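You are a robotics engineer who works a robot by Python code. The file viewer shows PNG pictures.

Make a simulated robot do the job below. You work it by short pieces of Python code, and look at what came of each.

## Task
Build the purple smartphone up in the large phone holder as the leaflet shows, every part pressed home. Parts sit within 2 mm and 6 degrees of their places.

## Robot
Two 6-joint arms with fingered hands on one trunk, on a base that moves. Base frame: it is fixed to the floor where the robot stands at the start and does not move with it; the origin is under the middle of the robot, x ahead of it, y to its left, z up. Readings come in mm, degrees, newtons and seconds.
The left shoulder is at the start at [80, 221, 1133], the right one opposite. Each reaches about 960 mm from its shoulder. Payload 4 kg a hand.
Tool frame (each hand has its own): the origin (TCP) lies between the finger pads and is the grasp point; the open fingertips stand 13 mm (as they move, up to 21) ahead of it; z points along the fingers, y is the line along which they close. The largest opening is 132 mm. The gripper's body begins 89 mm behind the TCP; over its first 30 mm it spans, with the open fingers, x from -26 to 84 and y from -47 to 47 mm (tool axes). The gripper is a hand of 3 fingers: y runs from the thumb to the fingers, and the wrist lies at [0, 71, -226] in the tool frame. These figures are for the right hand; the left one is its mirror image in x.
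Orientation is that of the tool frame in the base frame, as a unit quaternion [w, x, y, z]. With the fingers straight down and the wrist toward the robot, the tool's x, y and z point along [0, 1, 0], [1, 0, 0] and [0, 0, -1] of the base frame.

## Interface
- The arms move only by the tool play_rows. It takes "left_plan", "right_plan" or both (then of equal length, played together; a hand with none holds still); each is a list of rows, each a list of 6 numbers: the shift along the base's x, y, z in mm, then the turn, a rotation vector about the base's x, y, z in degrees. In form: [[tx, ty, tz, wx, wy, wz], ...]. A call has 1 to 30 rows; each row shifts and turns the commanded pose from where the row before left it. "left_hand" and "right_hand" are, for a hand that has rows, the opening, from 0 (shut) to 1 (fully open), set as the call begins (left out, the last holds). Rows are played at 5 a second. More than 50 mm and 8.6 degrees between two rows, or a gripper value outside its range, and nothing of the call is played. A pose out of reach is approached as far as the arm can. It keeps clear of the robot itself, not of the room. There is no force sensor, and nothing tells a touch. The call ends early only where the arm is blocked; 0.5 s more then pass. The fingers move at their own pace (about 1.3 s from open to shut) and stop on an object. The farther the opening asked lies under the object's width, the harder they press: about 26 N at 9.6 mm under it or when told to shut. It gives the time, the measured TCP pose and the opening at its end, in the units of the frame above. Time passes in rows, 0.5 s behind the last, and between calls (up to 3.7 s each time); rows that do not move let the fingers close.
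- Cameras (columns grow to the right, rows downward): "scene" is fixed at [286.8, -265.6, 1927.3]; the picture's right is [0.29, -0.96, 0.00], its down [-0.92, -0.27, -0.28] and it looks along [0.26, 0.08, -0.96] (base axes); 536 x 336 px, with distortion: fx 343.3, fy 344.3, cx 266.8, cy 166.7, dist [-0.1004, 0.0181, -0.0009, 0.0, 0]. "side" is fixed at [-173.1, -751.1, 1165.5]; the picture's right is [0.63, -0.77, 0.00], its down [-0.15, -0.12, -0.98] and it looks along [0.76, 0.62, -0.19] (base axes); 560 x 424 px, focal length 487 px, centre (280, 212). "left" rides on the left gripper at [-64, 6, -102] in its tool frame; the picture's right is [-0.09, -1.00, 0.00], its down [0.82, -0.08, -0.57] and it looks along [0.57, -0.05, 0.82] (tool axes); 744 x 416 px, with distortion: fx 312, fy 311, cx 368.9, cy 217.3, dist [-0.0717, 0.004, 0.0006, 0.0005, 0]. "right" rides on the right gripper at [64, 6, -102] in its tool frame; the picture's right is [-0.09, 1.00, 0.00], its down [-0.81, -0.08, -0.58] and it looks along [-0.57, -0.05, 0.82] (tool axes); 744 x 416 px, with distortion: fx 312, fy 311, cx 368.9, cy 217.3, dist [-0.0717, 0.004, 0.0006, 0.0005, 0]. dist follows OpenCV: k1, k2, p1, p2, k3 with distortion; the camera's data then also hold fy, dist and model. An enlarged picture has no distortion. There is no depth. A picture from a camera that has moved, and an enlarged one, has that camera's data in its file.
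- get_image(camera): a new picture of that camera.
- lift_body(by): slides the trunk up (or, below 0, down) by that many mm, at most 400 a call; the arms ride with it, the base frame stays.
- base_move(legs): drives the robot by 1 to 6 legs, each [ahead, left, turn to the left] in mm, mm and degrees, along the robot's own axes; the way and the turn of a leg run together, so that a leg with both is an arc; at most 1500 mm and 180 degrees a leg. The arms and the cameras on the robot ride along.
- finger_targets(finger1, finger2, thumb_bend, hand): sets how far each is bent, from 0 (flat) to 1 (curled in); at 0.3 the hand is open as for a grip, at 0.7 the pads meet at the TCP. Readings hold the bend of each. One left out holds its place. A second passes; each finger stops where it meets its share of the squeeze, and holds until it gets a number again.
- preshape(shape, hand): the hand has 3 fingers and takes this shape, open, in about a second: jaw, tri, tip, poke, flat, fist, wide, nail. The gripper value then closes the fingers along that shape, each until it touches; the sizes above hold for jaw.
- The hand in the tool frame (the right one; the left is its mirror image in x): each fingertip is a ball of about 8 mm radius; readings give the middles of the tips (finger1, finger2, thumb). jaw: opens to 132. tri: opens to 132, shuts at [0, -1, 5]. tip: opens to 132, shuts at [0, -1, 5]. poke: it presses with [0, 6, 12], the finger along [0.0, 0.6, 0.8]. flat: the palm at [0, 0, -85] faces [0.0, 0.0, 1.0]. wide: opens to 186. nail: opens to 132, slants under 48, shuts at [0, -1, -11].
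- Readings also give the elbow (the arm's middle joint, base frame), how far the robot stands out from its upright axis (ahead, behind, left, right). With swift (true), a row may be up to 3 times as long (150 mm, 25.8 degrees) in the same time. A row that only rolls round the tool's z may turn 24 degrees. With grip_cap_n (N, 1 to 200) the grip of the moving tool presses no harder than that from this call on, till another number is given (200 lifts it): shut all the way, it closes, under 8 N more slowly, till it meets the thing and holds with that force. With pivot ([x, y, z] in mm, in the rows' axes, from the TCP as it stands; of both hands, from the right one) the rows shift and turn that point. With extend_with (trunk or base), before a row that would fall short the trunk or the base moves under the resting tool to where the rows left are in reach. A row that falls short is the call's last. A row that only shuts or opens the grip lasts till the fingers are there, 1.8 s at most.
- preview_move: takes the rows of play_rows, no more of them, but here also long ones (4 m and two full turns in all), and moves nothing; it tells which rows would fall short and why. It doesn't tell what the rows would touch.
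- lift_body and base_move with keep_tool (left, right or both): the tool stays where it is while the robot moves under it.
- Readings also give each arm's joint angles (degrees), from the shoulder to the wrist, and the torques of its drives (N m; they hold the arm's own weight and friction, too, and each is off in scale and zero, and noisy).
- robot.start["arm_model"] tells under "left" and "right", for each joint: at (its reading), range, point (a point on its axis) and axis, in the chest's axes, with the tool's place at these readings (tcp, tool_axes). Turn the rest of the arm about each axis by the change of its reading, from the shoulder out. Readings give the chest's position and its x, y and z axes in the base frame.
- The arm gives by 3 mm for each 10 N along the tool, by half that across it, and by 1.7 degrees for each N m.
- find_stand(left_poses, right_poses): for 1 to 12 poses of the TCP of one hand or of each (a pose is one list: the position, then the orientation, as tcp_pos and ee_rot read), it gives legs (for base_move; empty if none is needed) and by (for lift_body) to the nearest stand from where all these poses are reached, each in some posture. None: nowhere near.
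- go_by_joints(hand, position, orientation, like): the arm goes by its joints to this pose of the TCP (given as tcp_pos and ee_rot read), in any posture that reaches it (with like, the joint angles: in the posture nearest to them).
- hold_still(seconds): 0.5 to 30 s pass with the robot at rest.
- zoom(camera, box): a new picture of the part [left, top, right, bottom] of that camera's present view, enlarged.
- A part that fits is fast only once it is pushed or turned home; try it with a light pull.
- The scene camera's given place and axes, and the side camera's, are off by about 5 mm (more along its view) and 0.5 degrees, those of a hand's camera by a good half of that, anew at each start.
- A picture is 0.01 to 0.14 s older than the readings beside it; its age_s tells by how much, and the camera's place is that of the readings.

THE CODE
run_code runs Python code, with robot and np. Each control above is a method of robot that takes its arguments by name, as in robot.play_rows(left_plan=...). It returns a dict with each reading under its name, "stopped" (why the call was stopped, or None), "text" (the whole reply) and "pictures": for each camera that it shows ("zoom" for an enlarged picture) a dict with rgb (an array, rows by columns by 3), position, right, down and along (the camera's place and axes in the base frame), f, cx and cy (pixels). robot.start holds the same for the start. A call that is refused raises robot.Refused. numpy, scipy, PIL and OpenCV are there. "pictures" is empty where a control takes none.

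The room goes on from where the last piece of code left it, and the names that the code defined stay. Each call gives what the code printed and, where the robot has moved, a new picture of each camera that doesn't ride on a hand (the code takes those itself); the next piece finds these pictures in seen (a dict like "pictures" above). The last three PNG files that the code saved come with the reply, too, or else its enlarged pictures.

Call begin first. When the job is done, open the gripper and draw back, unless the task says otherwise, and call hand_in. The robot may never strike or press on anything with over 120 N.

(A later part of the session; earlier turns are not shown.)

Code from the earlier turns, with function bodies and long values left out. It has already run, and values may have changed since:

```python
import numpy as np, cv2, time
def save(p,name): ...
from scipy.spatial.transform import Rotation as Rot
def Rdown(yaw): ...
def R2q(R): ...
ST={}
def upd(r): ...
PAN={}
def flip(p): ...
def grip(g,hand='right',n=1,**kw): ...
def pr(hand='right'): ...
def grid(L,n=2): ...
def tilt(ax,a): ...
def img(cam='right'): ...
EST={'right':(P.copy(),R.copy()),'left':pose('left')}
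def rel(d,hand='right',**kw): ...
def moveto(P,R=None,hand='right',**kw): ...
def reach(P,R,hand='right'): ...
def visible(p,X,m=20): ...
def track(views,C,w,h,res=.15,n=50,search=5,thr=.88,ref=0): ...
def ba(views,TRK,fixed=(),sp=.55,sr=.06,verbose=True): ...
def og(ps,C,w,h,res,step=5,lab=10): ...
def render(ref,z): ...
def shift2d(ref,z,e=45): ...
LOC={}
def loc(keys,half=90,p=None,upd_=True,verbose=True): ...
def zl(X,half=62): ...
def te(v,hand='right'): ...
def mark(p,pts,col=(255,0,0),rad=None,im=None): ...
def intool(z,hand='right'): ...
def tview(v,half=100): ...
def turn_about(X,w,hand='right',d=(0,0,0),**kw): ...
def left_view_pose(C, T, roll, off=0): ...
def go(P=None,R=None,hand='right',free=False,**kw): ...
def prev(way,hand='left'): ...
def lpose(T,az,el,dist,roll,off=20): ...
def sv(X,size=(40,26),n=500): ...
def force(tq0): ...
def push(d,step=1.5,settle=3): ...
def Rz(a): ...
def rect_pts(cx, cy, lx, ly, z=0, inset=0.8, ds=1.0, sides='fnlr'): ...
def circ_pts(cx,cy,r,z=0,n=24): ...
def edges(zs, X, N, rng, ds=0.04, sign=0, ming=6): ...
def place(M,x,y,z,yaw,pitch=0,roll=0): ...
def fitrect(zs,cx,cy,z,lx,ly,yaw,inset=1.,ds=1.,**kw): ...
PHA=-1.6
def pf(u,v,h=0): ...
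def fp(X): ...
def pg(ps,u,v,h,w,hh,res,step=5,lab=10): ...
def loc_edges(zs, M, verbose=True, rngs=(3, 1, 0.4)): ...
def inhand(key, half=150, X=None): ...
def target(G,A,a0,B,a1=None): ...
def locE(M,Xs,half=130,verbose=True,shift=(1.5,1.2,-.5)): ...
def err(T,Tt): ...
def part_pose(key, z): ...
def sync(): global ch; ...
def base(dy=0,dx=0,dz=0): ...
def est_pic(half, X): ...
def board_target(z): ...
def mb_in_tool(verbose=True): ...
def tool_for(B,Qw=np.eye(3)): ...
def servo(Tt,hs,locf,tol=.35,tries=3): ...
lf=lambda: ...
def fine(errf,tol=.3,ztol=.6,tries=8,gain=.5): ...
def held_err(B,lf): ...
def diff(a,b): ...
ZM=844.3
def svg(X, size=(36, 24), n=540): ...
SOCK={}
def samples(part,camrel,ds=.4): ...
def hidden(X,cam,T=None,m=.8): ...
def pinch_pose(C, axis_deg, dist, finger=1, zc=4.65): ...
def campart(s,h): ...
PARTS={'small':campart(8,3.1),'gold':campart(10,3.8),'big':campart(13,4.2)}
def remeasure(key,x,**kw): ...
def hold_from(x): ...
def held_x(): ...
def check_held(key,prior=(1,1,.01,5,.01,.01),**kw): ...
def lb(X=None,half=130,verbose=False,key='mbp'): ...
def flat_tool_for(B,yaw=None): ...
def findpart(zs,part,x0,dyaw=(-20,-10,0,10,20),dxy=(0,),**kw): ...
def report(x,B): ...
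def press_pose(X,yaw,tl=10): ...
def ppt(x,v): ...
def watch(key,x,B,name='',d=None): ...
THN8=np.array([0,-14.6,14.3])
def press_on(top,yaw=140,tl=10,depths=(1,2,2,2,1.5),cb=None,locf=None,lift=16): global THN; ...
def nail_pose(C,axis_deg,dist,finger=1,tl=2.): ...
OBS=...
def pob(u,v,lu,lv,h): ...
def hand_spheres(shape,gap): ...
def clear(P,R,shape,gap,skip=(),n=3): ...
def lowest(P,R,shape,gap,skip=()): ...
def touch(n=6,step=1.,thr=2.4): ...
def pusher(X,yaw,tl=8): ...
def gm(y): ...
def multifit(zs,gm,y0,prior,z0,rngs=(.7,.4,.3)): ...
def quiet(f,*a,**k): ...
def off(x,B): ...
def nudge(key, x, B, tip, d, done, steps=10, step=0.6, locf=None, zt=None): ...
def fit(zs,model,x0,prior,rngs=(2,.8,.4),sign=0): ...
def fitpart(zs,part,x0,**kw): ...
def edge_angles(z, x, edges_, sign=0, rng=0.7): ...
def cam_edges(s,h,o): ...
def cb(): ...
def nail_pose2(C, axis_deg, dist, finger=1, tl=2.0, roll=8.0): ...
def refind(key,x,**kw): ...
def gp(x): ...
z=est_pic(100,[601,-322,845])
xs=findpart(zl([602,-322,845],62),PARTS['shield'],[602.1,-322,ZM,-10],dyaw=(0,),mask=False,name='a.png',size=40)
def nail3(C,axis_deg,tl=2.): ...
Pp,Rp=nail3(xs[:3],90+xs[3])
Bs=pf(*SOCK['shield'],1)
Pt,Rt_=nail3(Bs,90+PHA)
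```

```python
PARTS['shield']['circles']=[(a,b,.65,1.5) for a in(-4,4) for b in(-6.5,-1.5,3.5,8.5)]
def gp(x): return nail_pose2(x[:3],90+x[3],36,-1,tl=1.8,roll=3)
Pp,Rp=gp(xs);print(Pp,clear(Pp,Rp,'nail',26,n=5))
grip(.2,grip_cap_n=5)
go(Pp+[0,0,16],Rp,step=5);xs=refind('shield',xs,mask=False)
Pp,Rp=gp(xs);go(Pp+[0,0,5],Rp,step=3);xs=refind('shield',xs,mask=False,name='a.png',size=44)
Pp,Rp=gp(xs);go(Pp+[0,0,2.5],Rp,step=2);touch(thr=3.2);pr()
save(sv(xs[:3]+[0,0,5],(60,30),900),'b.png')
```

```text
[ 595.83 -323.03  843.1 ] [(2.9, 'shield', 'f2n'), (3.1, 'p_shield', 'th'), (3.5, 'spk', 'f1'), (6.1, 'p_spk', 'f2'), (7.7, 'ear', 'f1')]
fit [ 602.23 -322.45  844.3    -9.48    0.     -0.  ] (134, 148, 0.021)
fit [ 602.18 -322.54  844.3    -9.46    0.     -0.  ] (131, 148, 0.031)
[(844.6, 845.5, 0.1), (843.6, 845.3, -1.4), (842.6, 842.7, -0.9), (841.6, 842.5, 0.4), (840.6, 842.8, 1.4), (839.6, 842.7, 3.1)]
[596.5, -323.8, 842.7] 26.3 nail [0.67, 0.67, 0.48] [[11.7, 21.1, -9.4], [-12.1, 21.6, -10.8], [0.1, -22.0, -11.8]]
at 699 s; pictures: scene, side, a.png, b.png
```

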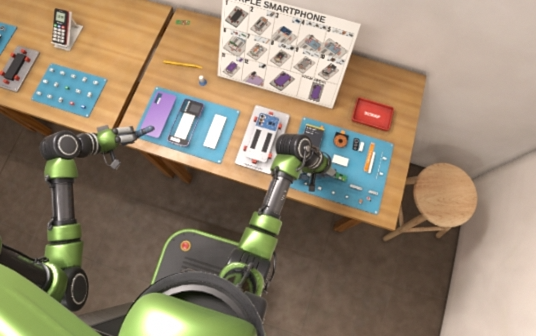

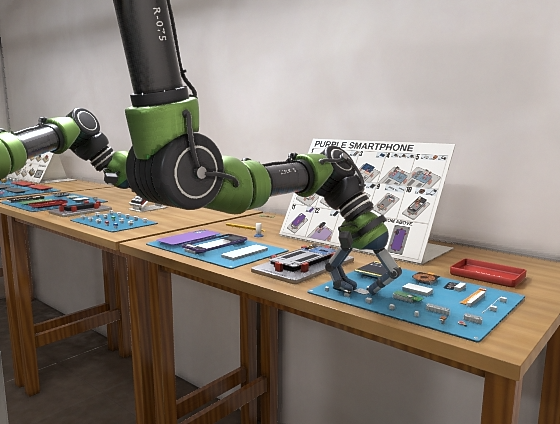

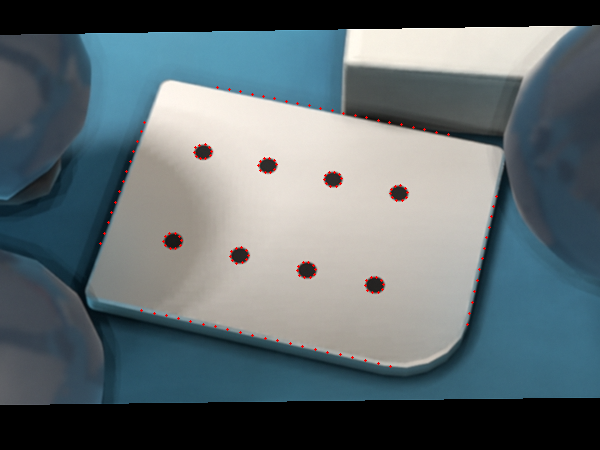

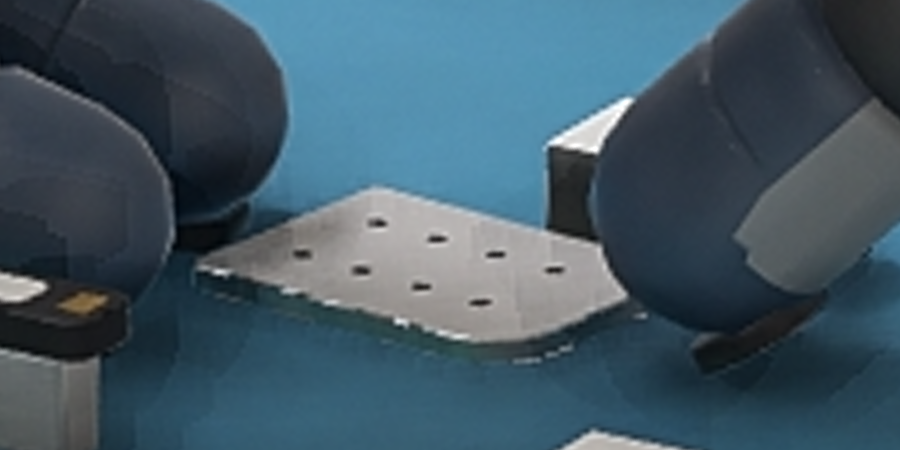

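```python
push([0,0,2.4]);EST['right']=(np.r_[EST['right'][0][:2],842.6],EST['right'][1]);xs=refind('shield',xs,mask=False);print('off',gp(xs)[0]-EST['right'][0])
grip(0.05,grip_cap_n=5,n=1);grip(0.05,n=3);pr()
def refind2(key,x,dyaw=(-6,0,6),dxy=(-1.5,0,1.5),half=62,**kw):
    z=est_pic(half,np.r_[x[:2],x[2]+2]);return findpart(z,PARTS[key],x,dyaw=dyaw,dxy=dxy,**kw)
xg=refind2('shield',xs,mask=False,name='',size=44);A=[LOC['fitimg']];B=[sv(xs[:3]+[0,0,5],(60,30),600)];hold_from(xg)
rel([0,0,8],step=4);pr();check_held('shield',name='',size=44,mask=False);A.append(LOC['fitimg']);B.append(sv(xs[:3]+[0,0,9],(60,30),600))
save(np.vstack([grid(A),grid(B)]),'a.png')
```

```text
fit [ 601.64 -322.64  844.3    -9.63    0.     -0.  ] (145, 148, 0.033)
off [-0.54 -0.08  0.5 ]
[596.0, -323.5, 843.0] 12.9 nail [0.73, 0.7, 0.52] [[12.2, 12.7, -10.9], [-12.3, 17.7, -9.6], [-0.3, -15.9, -12.0]]
fit [ 601.29 -323.88  844.3    -1.54    0.     -0.  ] (75, 148, 0.068)
in tool [-5.08 -1.22 -1.91]
[595.5, -323.6, 850.9] 12.3 nail [0.73, 0.7, 0.53] [[12.2, 12.7, -10.9], [-12.6, 17.0, -8.4], [-0.5, -14.8, -11.7]]
fit [ 600.87 -323.28  852.29   -1.11    0.15    0.01] (66, 148, 0.091)
in tool [-4.77 -0.57 -1.9 ]
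at 704 s; pictures: scene, side, a.png
```

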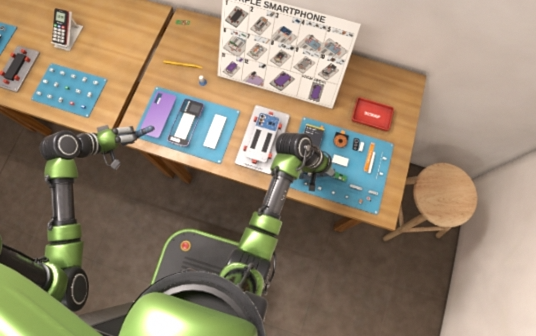

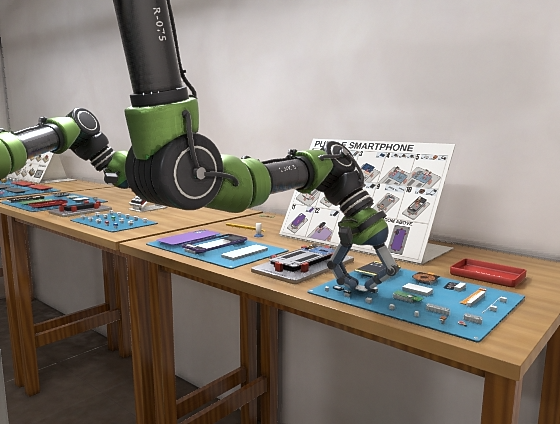

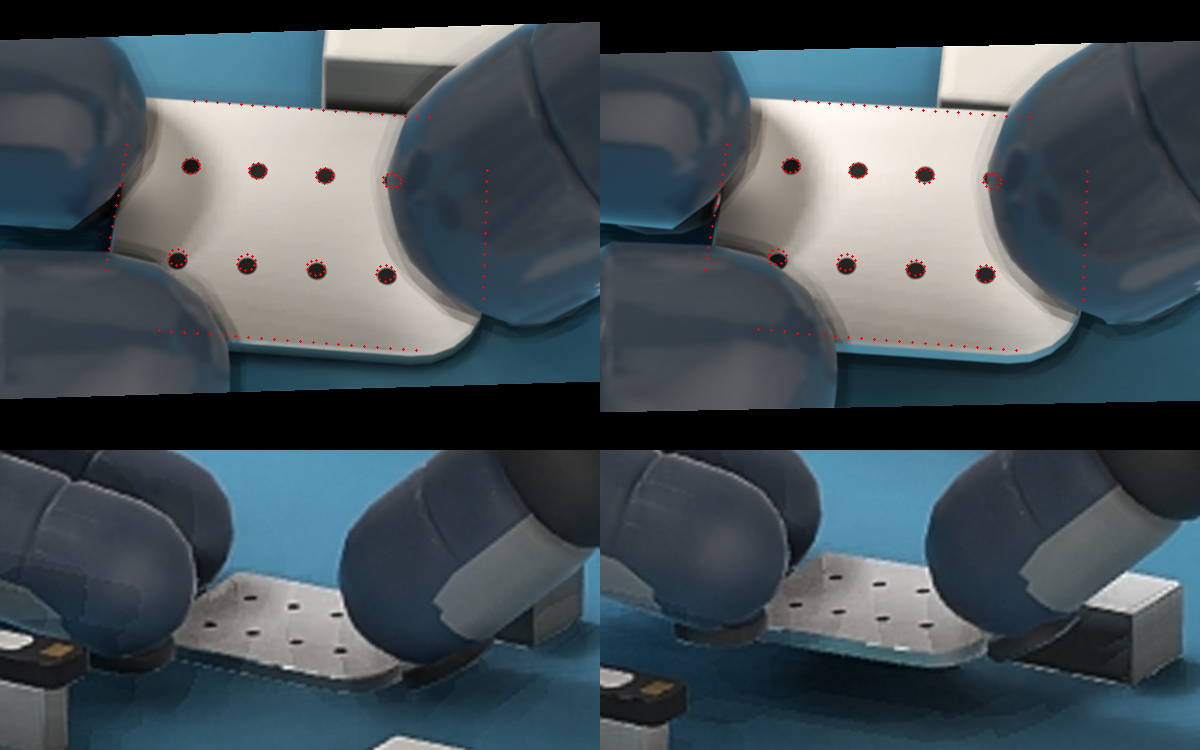

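```python
rel([0,0,8],step=4)
x=check_held('shield',prior=(1,1,.5,5,10,10),name='a.png',size=40,rngs=(.9,.6,.4,.3))
Pt,Rt_=flat_tool_for(Bs);print(Pt,reach(Pt,Rt_)[0],reach(Pt+[0,0,25],Rt_)[0],Rot.from_matrix(Rt_@Rdown(107).T).as_rotvec(degrees=True))
for g in (8,16,24): print(g,lowest(Pt,Rt_,'nail',g),clear(Pt,Rt_,'nail',g,n=5))
save(sv(x[:3]+[0,0,2],(44,22),900),'b.png');pr()
```

```text
fit [ 600.88 -323.3   860.25   -1.23   -2.79   -1.5 ] (94, 103, 0.026)
in tool [-4.77 -0.59 -1.87]
[ 720.54 -151.93  865.78] 22.281240665206553 18.55428957048423 [-0.03  5.27 -7.35]
8 (1.75, (-0.0, 'chips', 'thn')) [(-1.8, 'chips', 'thn'), (-0.8, 'board', 'thn'), (0.2, 'floor', 'thn'), (0.3, 'gold', 'f2'), (1.3, 'big', 'f2')]
16 (1.0, (0.2, 'board', 'thn')) [(-0.8, 'board', 'thn'), (-0.6, 'gold', 'f2'), (0.2, 'floor', 'thn'), (0.6, 'big', 'f2'), (0.8, 'wallR', 'th')]
24 (1.25, (-0.0, 'gold', 'f2')) [(-1.1, 'gold', 'f2'), (-0.9, 'board', 'thn'), (-0.8, 'cl2', 'th'), (-0.5, 'wallR', 'thn'), (0.1, 'floor', 'thn')]
[594.4, -324.7, 858.7] 12.3 nail [0.73, 0.7, 0.53] [[12.2, 12.7, -10.9], [-12.6, 17.0, -8.4], [-0.5, -14.8, -11.7]]
at 705 s; pictures: scene, side, a.png, b.png
```

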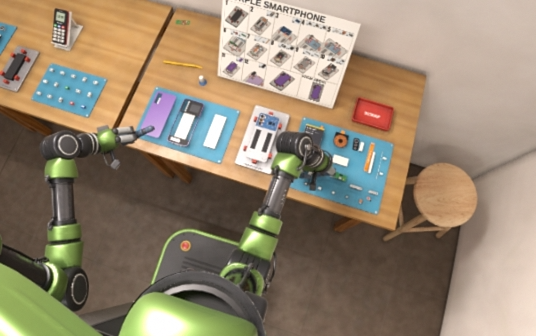

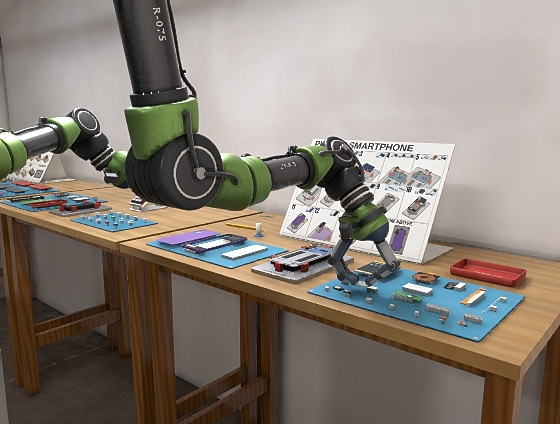

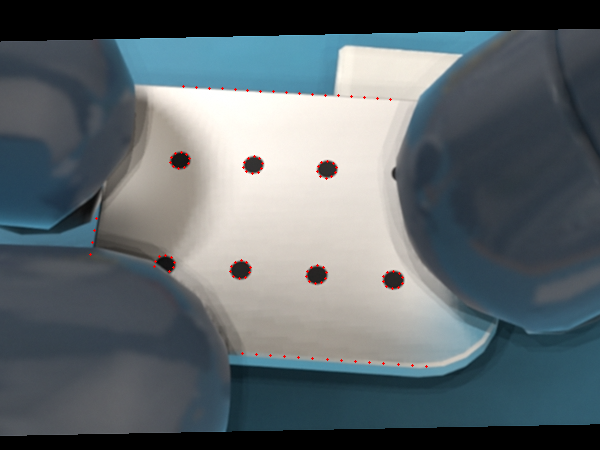

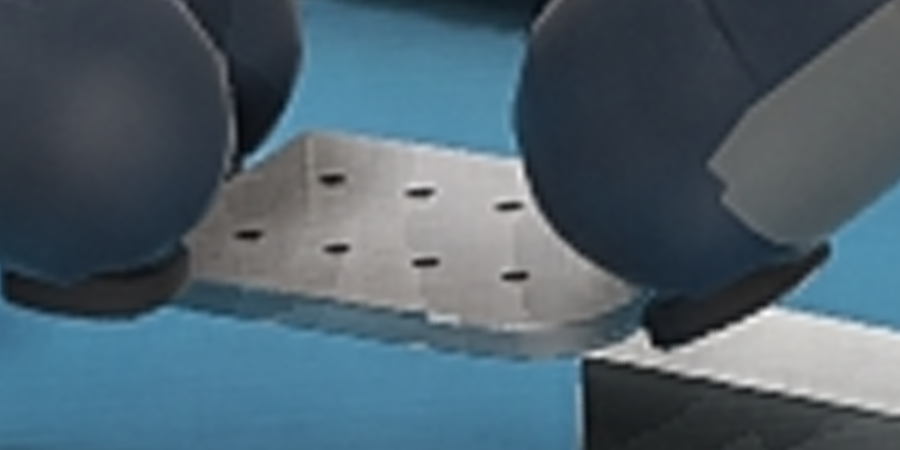

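```python
rel([0,0,26],step=8);go(Pt+[0,0,16],Rt_,step=15);pr();lb(verbose=True)
x=check_held('shield',prior=(1,1,.3,5,5,5),name='a.png',size=40,rngs=(.9,.6,.4,.3));save(flip(img()),'b.png')
Pt,Rt_=flat_tool_for(Bs);go(Pt+[0,0,6],Rt_,step=3);lb(verbose=True);save(sv(Bs+[0,0,4],(60,30),900),'c.png')
```

```text
[719.9, -152.2, 881.7] 12.2 nail [0.73, 0.7, 0.53] [[12.2, 12.7, -10.9], [-12.6, 17.0, -8.4], [-0.5, -14.8, -11.7]]
loc n 8 [ 0.93 -0.02 -0.08  0.01 -0.   -0.08] res 0.023
fit [ 726.29 -151.9   883.14   -1.78   -0.89   -0.31] (90, 100, 0.023)
in tool [-4.82 -0.62 -1.88]
loc n 9 [ 0.06 -0.16 -0.26  0.   -0.   -0.15] res 0.013
at 711 s; pictures: scene, side, a.png, b.png, c.png
```

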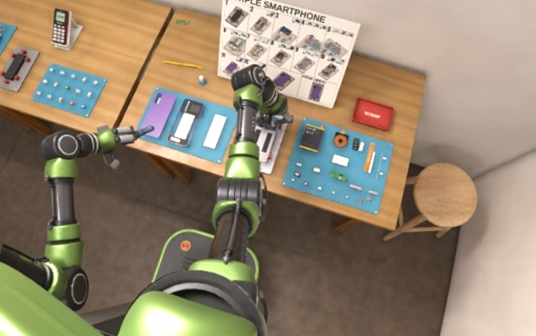

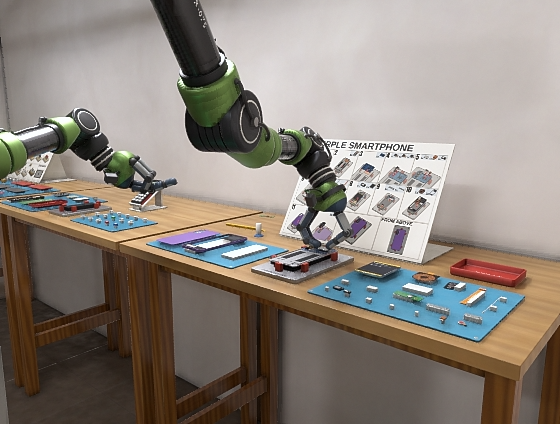

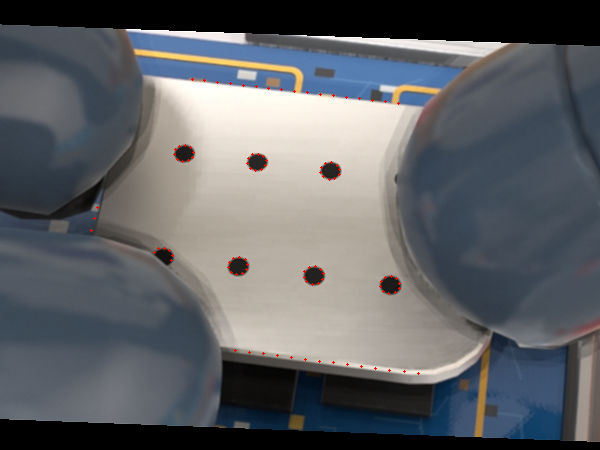

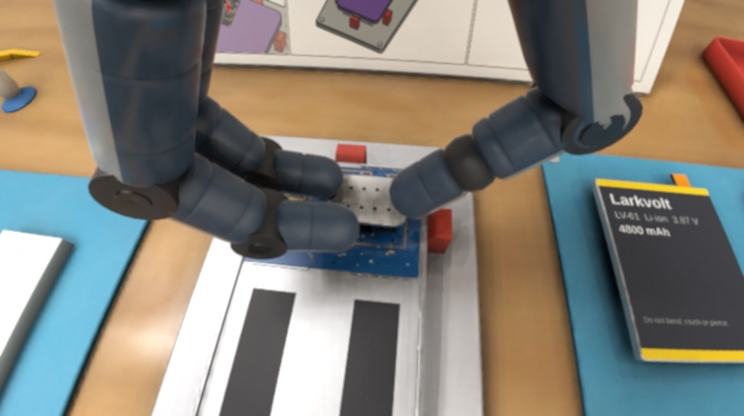

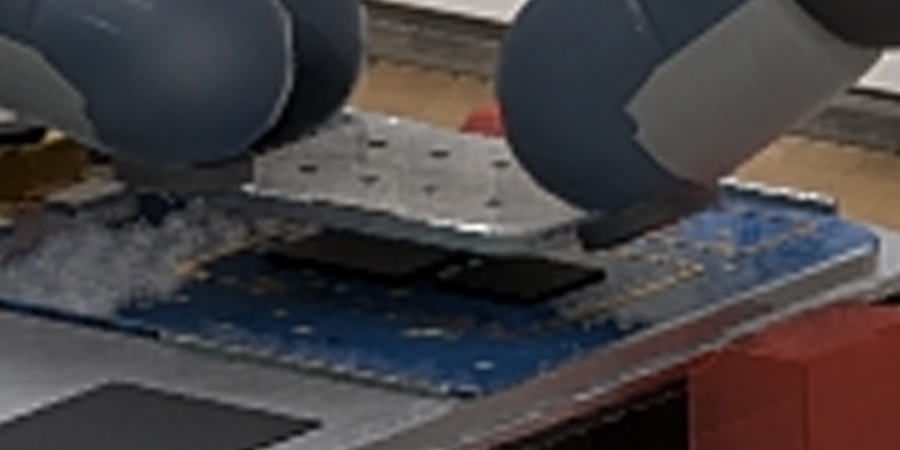

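```python
tq=ST['right_joint torques'];go(Pt+[0,0,2.2],Rt_,step=1.5);print(force(tq))
ok=fine(lambda:held_err(Bs+[0,0,2.0],lb),tol=.42,ztol=.6,gain=.6);print(force(tq))
x=check_held('shield',prior=(1,1,.3,5,5,5),name='',size=40,rngs=(.9,.6,.4,.3));report(x,Bs);A=[LOC['fitimg']]
if ok:
    grip(.17,n=4);pr();rel([0,0,20],step=5);grip(.35);lb(verbose=True);x=findpart(zl(Bs,62),PARTS['shield'],np.r_[Bs,PHA],dyaw=(-6,0,6),name='',mask=False,size=40);report(x,Bs);A.append(LOC['fitimg'])
save(grid(A),'a.png');save(sv(Bs+[0,0,2],(50,25),900),'c.png')
```

```text
-1.3514243131378139
  e [-0.1  -0.49 -0.02];  e [-0.17 -0.27  0.03]; ok
-0.8627987884591796
fit [ 725.63 -151.45  869.16   -1.49    0.32   -0.04] (91, 100, 0.022)
in tool [-4.79 -0.63 -1.86]
off u,v [0.13 0.26] yaw 0.1
[719.5, -151.2, 868.3] 23.9 nail [0.69, 0.69, 0.48] [[12.2, 19.0, -10.6], [-12.0, 18.9, -11.1], [0.3, -22.0, -11.5]]
loc n 27 [-0.98 -0.12 -0.08  0.03  0.01 -0.18] res 0.019
fit [ 727.05 -151.48  867.2     4.89   -0.      0.  ] (25, 148, 0.098)
off u,v [1.55 0.27] yaw 6.5
at 717 s; pictures: scene, side, a.png, c.png
```

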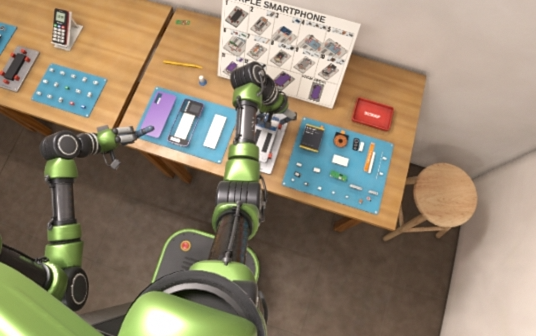

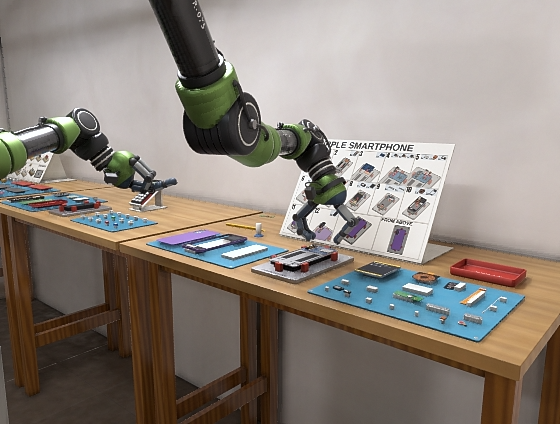

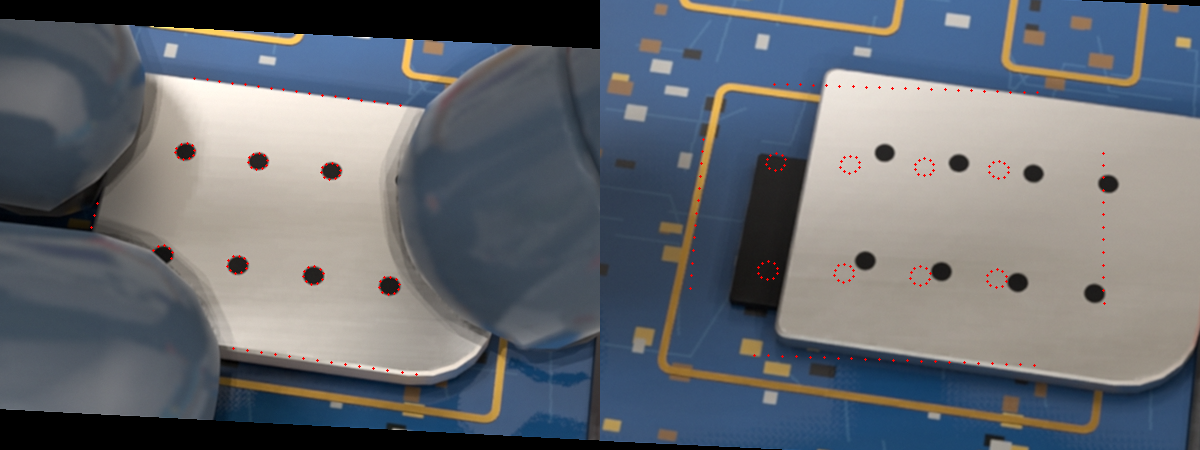

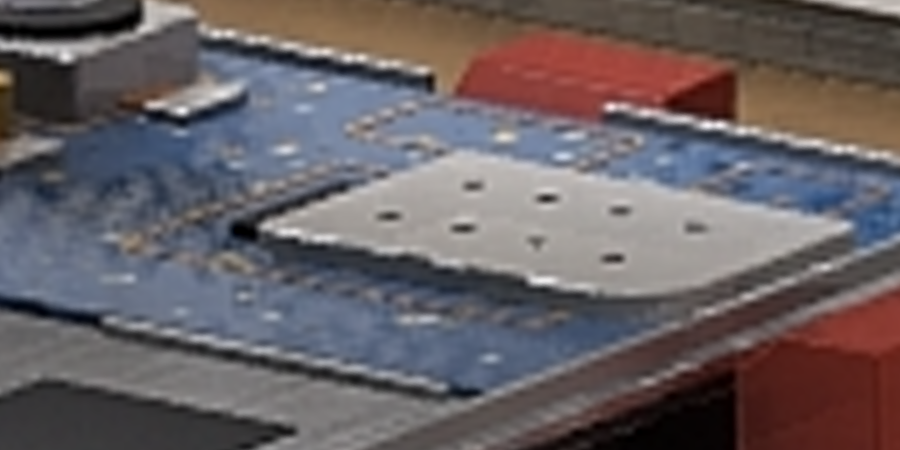

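```python
lb();x=findpart(zl(Bs+[1,-7,0],70),PARTS['shield'],np.r_[Bs+[1,-7,0],PHA],dyaw=(-3,0,3),dxy=(-1,0,1),name='a.png',mask=False,size=44);report(x,Bs)
save(pg(LOC['z'],54,-22,2.5,50,40,.05),'b.png')
```

```text
fit [ 727.57 -158.25  867.2    -1.78    0.      0.  ] (123, 148, 0.045)
off u,v [ 2.26 -6.48] yaw -0.2
at 717 s; pictures: a.png, b.png
```

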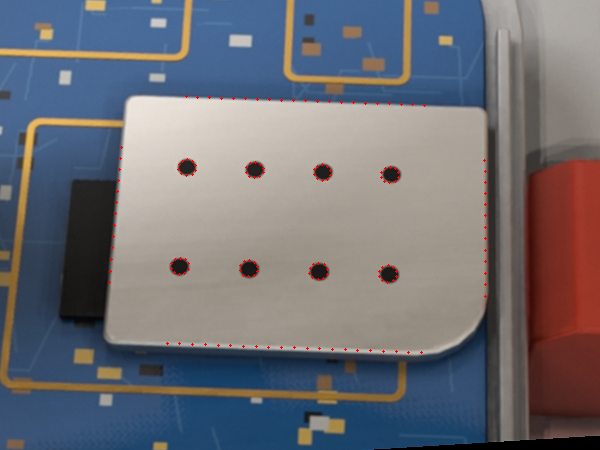

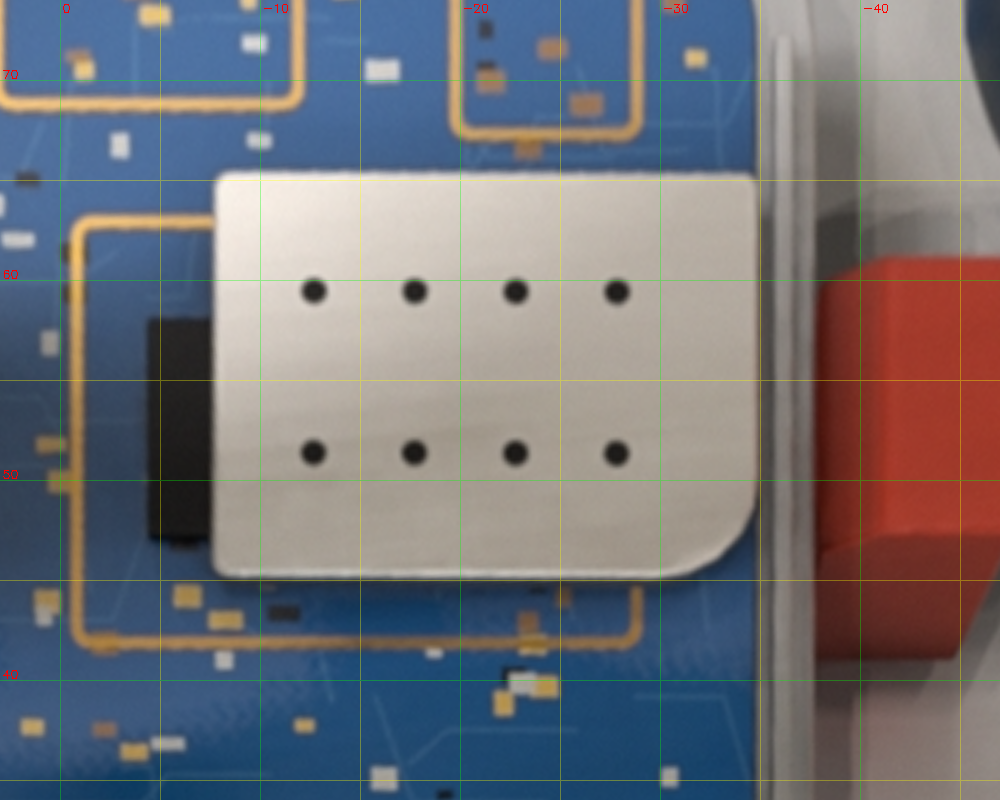

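```python
rel([0,0,14],step=7);upd(robot.preshape(shape='jaw',hand='right'));grip(.08)
def pusher8(X,yaw,tl=8):
    R=Rdown(yaw)@tilt('x',-tl);return np.array(X)-R@THN8,R
Xs=pf(56.0,-36.3,2.1);Pp,Rp=pusher8(Xs,88.4,6);OBS['shield']=(x[0],x[1],20,27,x[3],Bs[2]+1.5);print(clear(Pp,Rp,'jaw',10.6,n=6))
go(Pp+[0,0,12],Rp,step=8);lb(verbose=True);go(Pp+[0,0,3],Rp,step=3);lb(verbose=True);print(te(THN8)-Xs)
push(Xs+[0,0,.3]-te(THN8),step=1);lb(verbose=True);print(te(THN8)-Xs)
save(sv(Xs+[0,4,2],(40,24),900),'a.png');save(flip(zl(Xs+[0,8,0],80)),'b.png')
```

```text
[(-0.2, 'cl2', 'thn'), (0.1, 'wallR', 'thn'), (0.9, 'shield', 'thn'), (1.7, 'board', 'thn'), (2.0, 'floor', 'thn'), (2.6, 'chips', 'f1n')]
loc n 14 [ 0.87 -0.36 -0.1  -0.03 -0.04 -0.07] res 0.021
loc n 9 [-0.11  1.18  0.07  0.02 -0.   -0.19] res 0.019
[-0.09  1.1   3.  ]
loc n 8 [ 0.3  -0.16  0.27  0.01 -0.   -0.03] res 0.014
[ 0.27 -0.17  0.56]
at 726 s; pictures: scene, side, a.png, b.png
```

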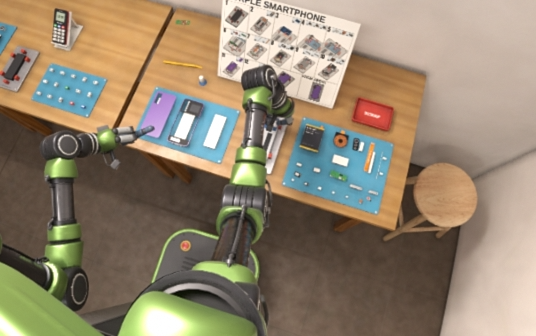

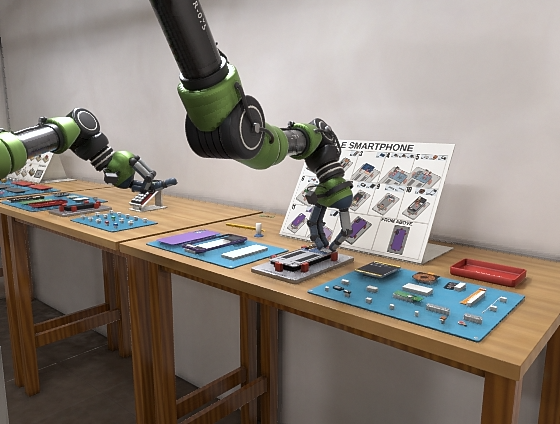

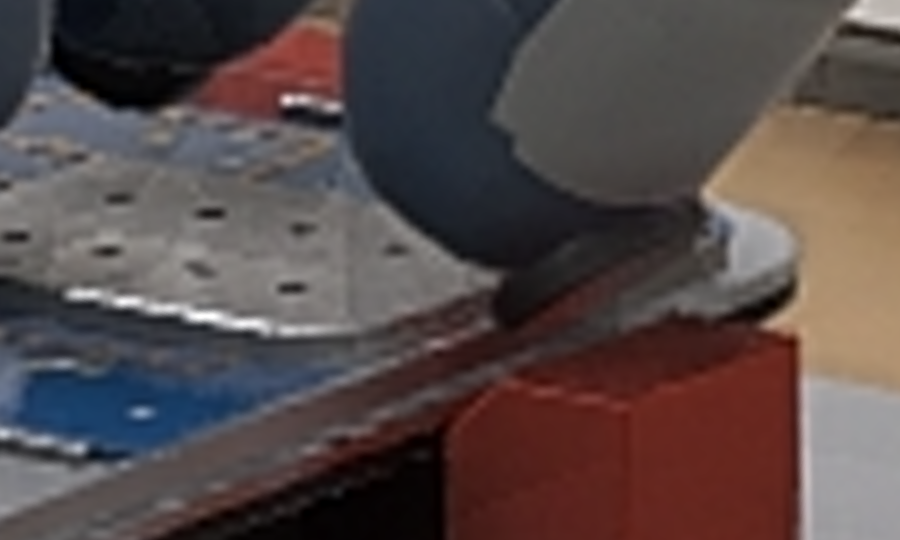

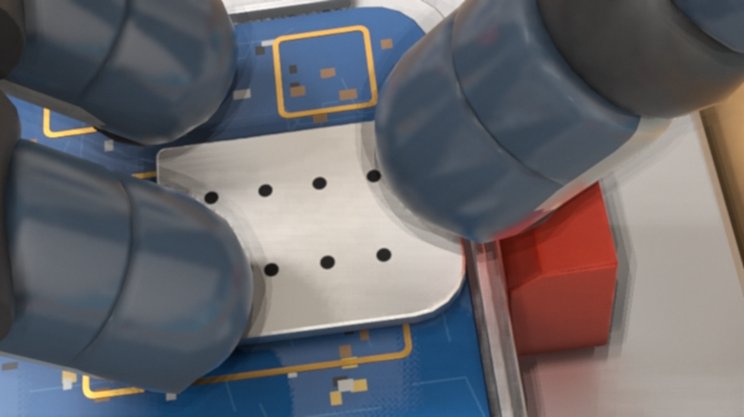

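```python
push([0,0,-1.],step=.5);lb();print(fp(te(THN8)))
ev=Rz(PHA)@[0,1,0];eu=Rz(PHA)@[1,0,0]
def step_look(key,x,B,d,tip,half=70,locf=lb,guess=.8):
    push(list(d),step=.7);locf();x=quiet(findpart,zl(x[:3],half),PARTS[key],x+np.r_[np.array(d[:2])*guess,0,0,0,0],dyaw=(0,),name='',size=44);print('part',off(x,B),'tip-part',Rz(-x[3])@(te(tip)-x[:3]));return x
A=[]
for k in range(3):
    x=step_look('shield',x,Bs,ev*1.2+[0,0,-.15],THN8,guess=.5);A.append(LOC['fitimg'])
save(grid(A,3),'a.png')
```

```text
[ 56.62 -37.51   2.  ]
part [ 2.24 -6.23 -0.19] tip-part [  1.01 -15.62   0.32]
part [ 2.23 -5.71 -0.6 ] tip-part [  0.86 -15.06   0.16]
part [ 2.28 -5.7  -0.97] tip-part [  0.84 -14.55   0.63]
at 731 s; pictures: scene, side, a.png
```

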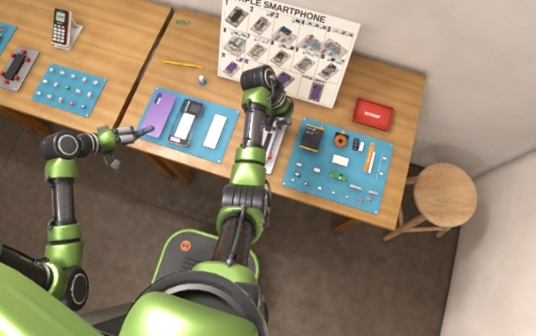

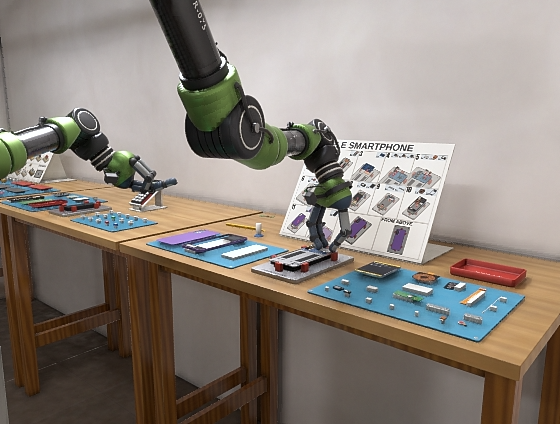

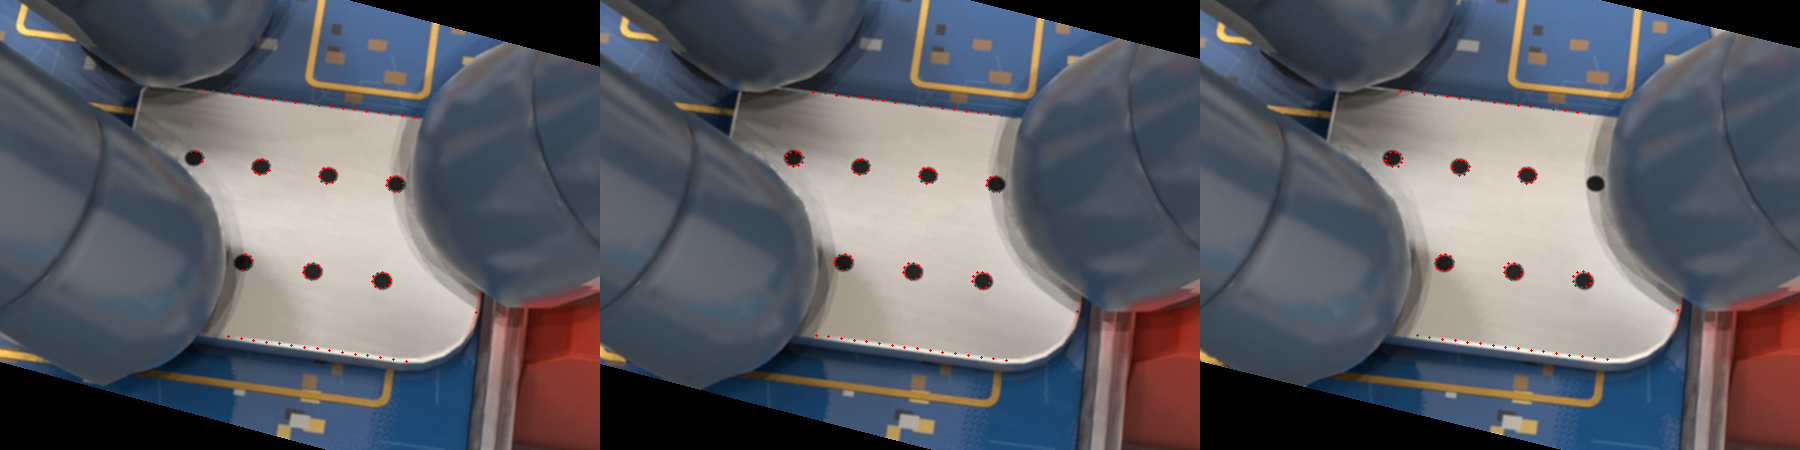

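```python
pr();lb(verbose=True);print(fp(te(THN8)))
save(sv(Xs+[0,2,1],(30,18),900),'a.png');save(flip(zl(Xs+[-4,4,0],62)),'b.png')
```

```text
[728.3, -158.6, 883.6] 9.9 jaw [0.67, 0.67, 0.67] [[11.7, 13.4, 5.2], [-12.1, 12.8, 4.9], [-0.3, -14.5, 4.9]]
loc n 6 [-0.    0.06 -0.02  0.02 -0.   -0.08] res 0.017
[ 56.01 -35.     1.61]
at 731 s; pictures: a.png, b.png
```

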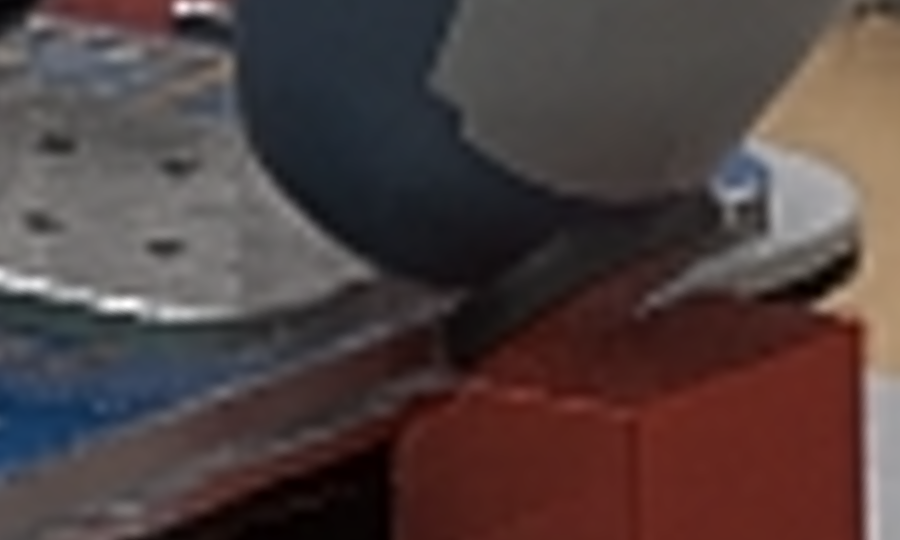

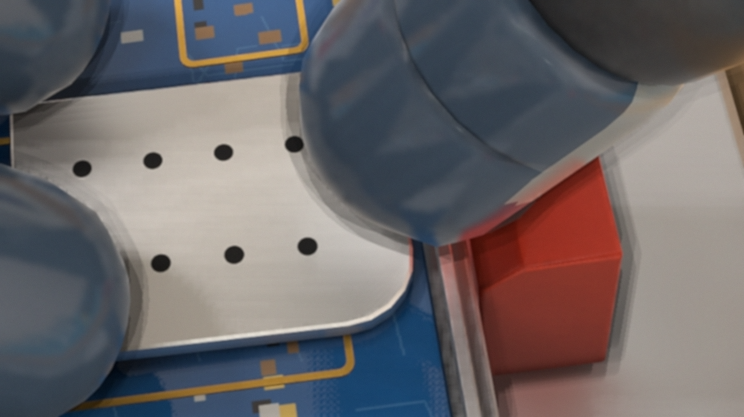

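```python
push(list(-ev*1.8));push([0,0,1.6]);lb();print(fp(te(THN8)));pr()
push(list(pf(55.6,-35.3,2.6)-te(THN8)),step=.7);lb();print(fp(te(THN8)))
push([0,0,-.7],step=.7);lb();print(fp(te(THN8)));B=[sv(Xs+[0,2,1],(30,18),600)]
A=[]
for k in range(2):
    x=step_look('shield',x,Bs,ev*1.2,THN8,guess=.5);A.append(LOC['fitimg'])
B.append(sv(Xs+[0,2,1],(30,18),600))
save(np.vstack([grid(A,2),grid(B,2)]),'a.png')
```

```text
[ 55.63 -36.33   1.63]
[726.1, -160.1, 883.2] 10.0 jaw [0.67, 0.67, 0.67] [[11.7, 13.4, 5.2], [-12.1, 12.8, 4.9], [-0.1, -14.2, 3.9]]
[ 55.7  -35.68   1.88]
[ 55.65 -35.81   1.35]
part [ 1.83 -5.53 -0.54] tip-part [  0.81 -15.27   1.08]
part [ 1.81 -5.53 -0.52] tip-part [  0.87 -14.7    0.65]
at 738 s; pictures: scene, side, a.png
```

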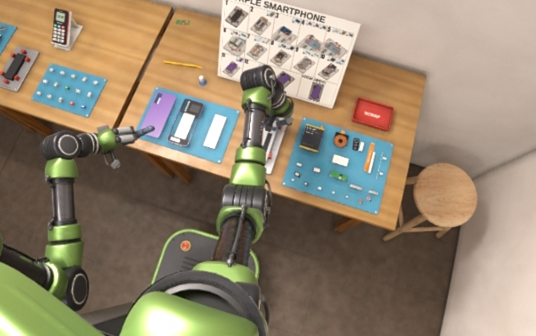

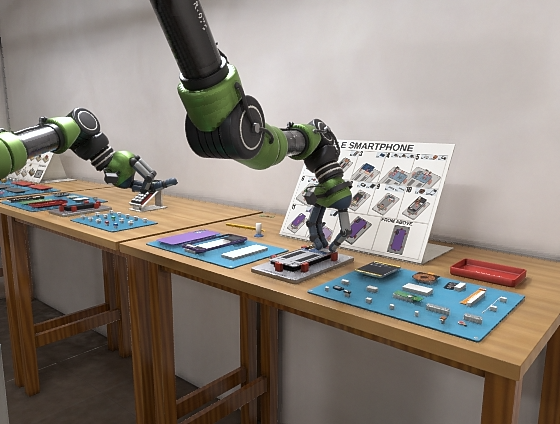

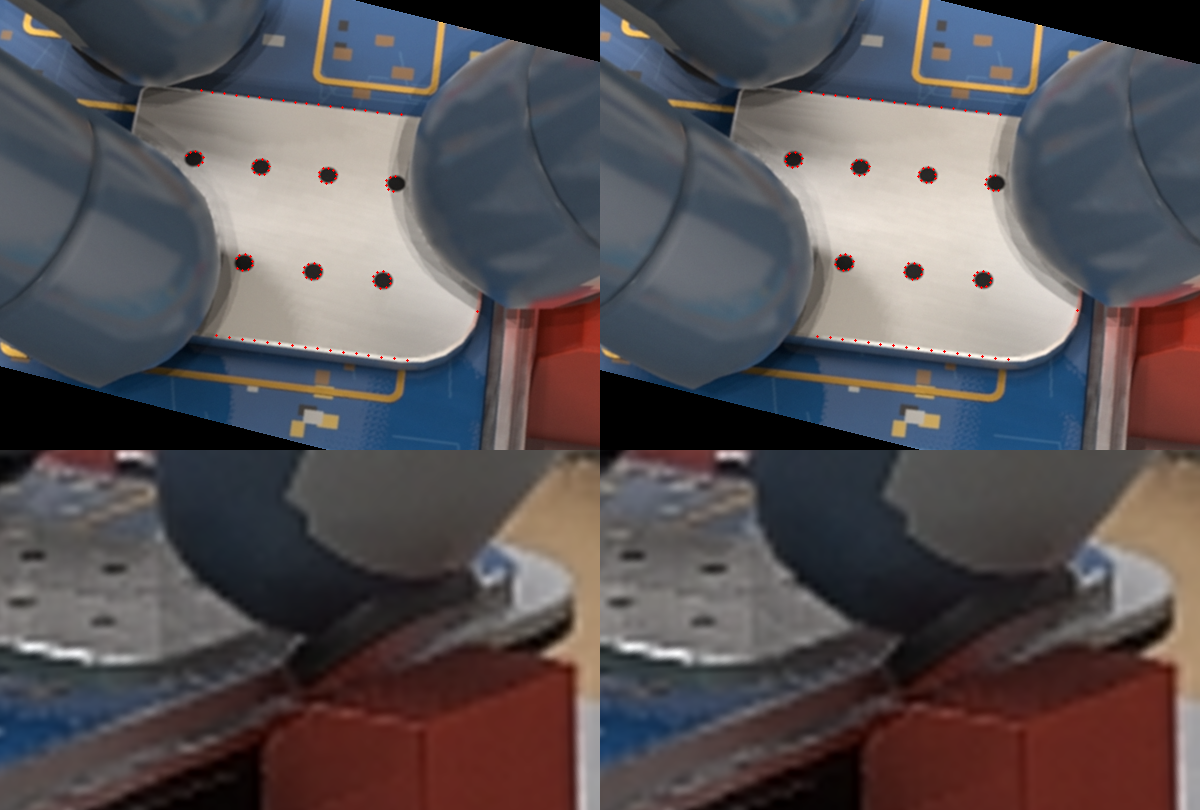

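```python
push(list(-ev*2.2));push([0,0,7],step=2);lb();print(fp(te(THN8)));pr()
push(list(pf(55.3,-34.2,5.)-te(THN8)),step=1);lb();print(fp(te(THN8)))
push(list(pf(55.3,-34.2,3.2)-te(THN8)),step=1);lb();print(fp(te(THN8)));B=[sv(Xs+[0,2,1],(30,18),600)]
push([0,0,1.7-fp(te(THN8))[2]],step=.7);lb();print(fp(te(THN8)));B.append(sv(Xs+[0,2,1],(30,18),600))
A=[]
for k in range(2):
    x=step_look('shield',x,Bs,ev*1.2,THN8,guess=.5);A.append(LOC['fitimg'])
save(np.vstack([grid(A,2),grid(B,2)]),'a.png')
```

```text
[ 55.56 -34.68   9.79]
[727.7, -158.0, 892.2] 10.1 jaw [0.67, 0.67, 0.67] [[11.7, 13.4, 5.2], [-12.1, 12.8, 4.9], [0.4, -14.1, 4.6]]
[ 55.3  -33.82   5.09]
[ 55.33 -33.9    3.21]
[ 55.36 -34.03   1.75]
part [ 2.16 -5.   -1.1 ] tip-part [  0.14 -13.2    1.35]
part [ 2.49 -3.5  -0.84] tip-part [  0.1  -13.     0.89]
at 747 s; pictures: scene, side, a.png
```

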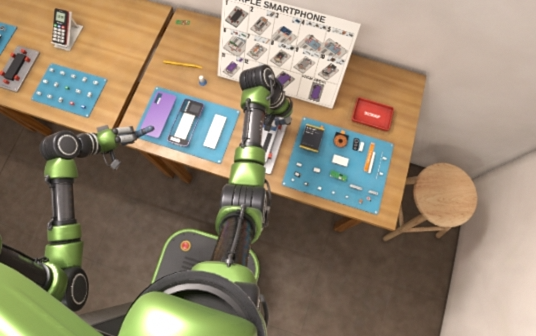

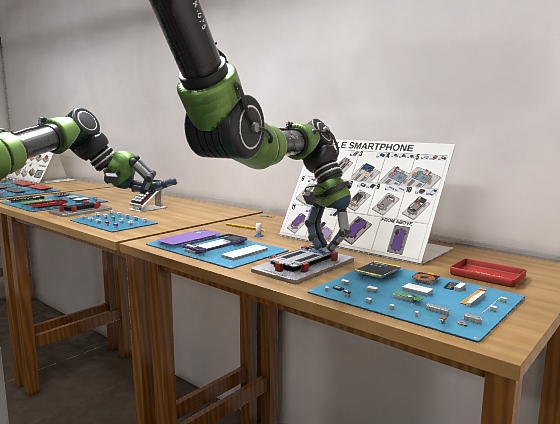

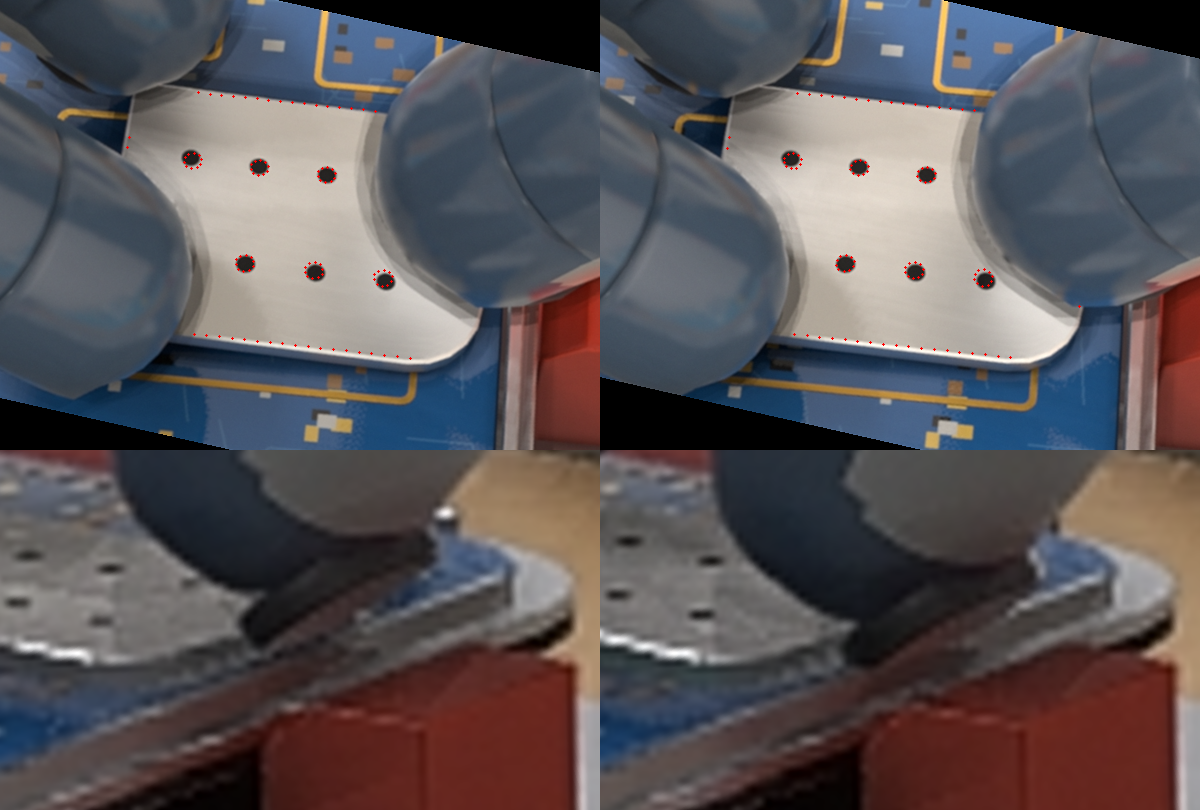

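```python
A=[]
for k in range(5):
    o=off(x,Bs)
    if o[1]>-.35: break
    s=min(1.,-o[1]);x=step_look('shield',x,Bs,ev*s-eu*.45*s+[0,0,(1.7-fp(te(THN8))[2])*.4],THN8,guess=.9);A.append(LOC['fitimg'])
push(list(-ev*2));push([0,0,8],step=2);rel([0,0,10],step=5);grip(.3);lb(verbose=True);x=findpart(zl(x[:3],70),PARTS['shield'],x,dyaw=(0,),name='',size=44);report(x,Bs);A.append(LOC['fitimg'])
save(grid(A[-3:],3),'a.png')
```

```text
part [ 2.15 -2.2  -0.97] tip-part [  0.15 -13.59   0.91]
part [ 1.91 -1.09 -0.98] tip-part [  0.12 -13.51   0.99]
part [ 1.71 -0.99 -1.44] tip-part [ -0.49 -12.67   0.89]
part [ 1.32  0.1  -1.18] tip-part [ -0.44 -13.06   0.88]
loc n 29 [ 0.03  0.23 -0.93  0.02  0.   -0.08] res 0.014
fit [ 726.79 -151.47  867.2    -4.32   -0.      0.  ] (37, 148, 0.098)
off u,v [1.28 0.28] yaw -2.7
at 756 s; pictures: scene, side, a.png
```

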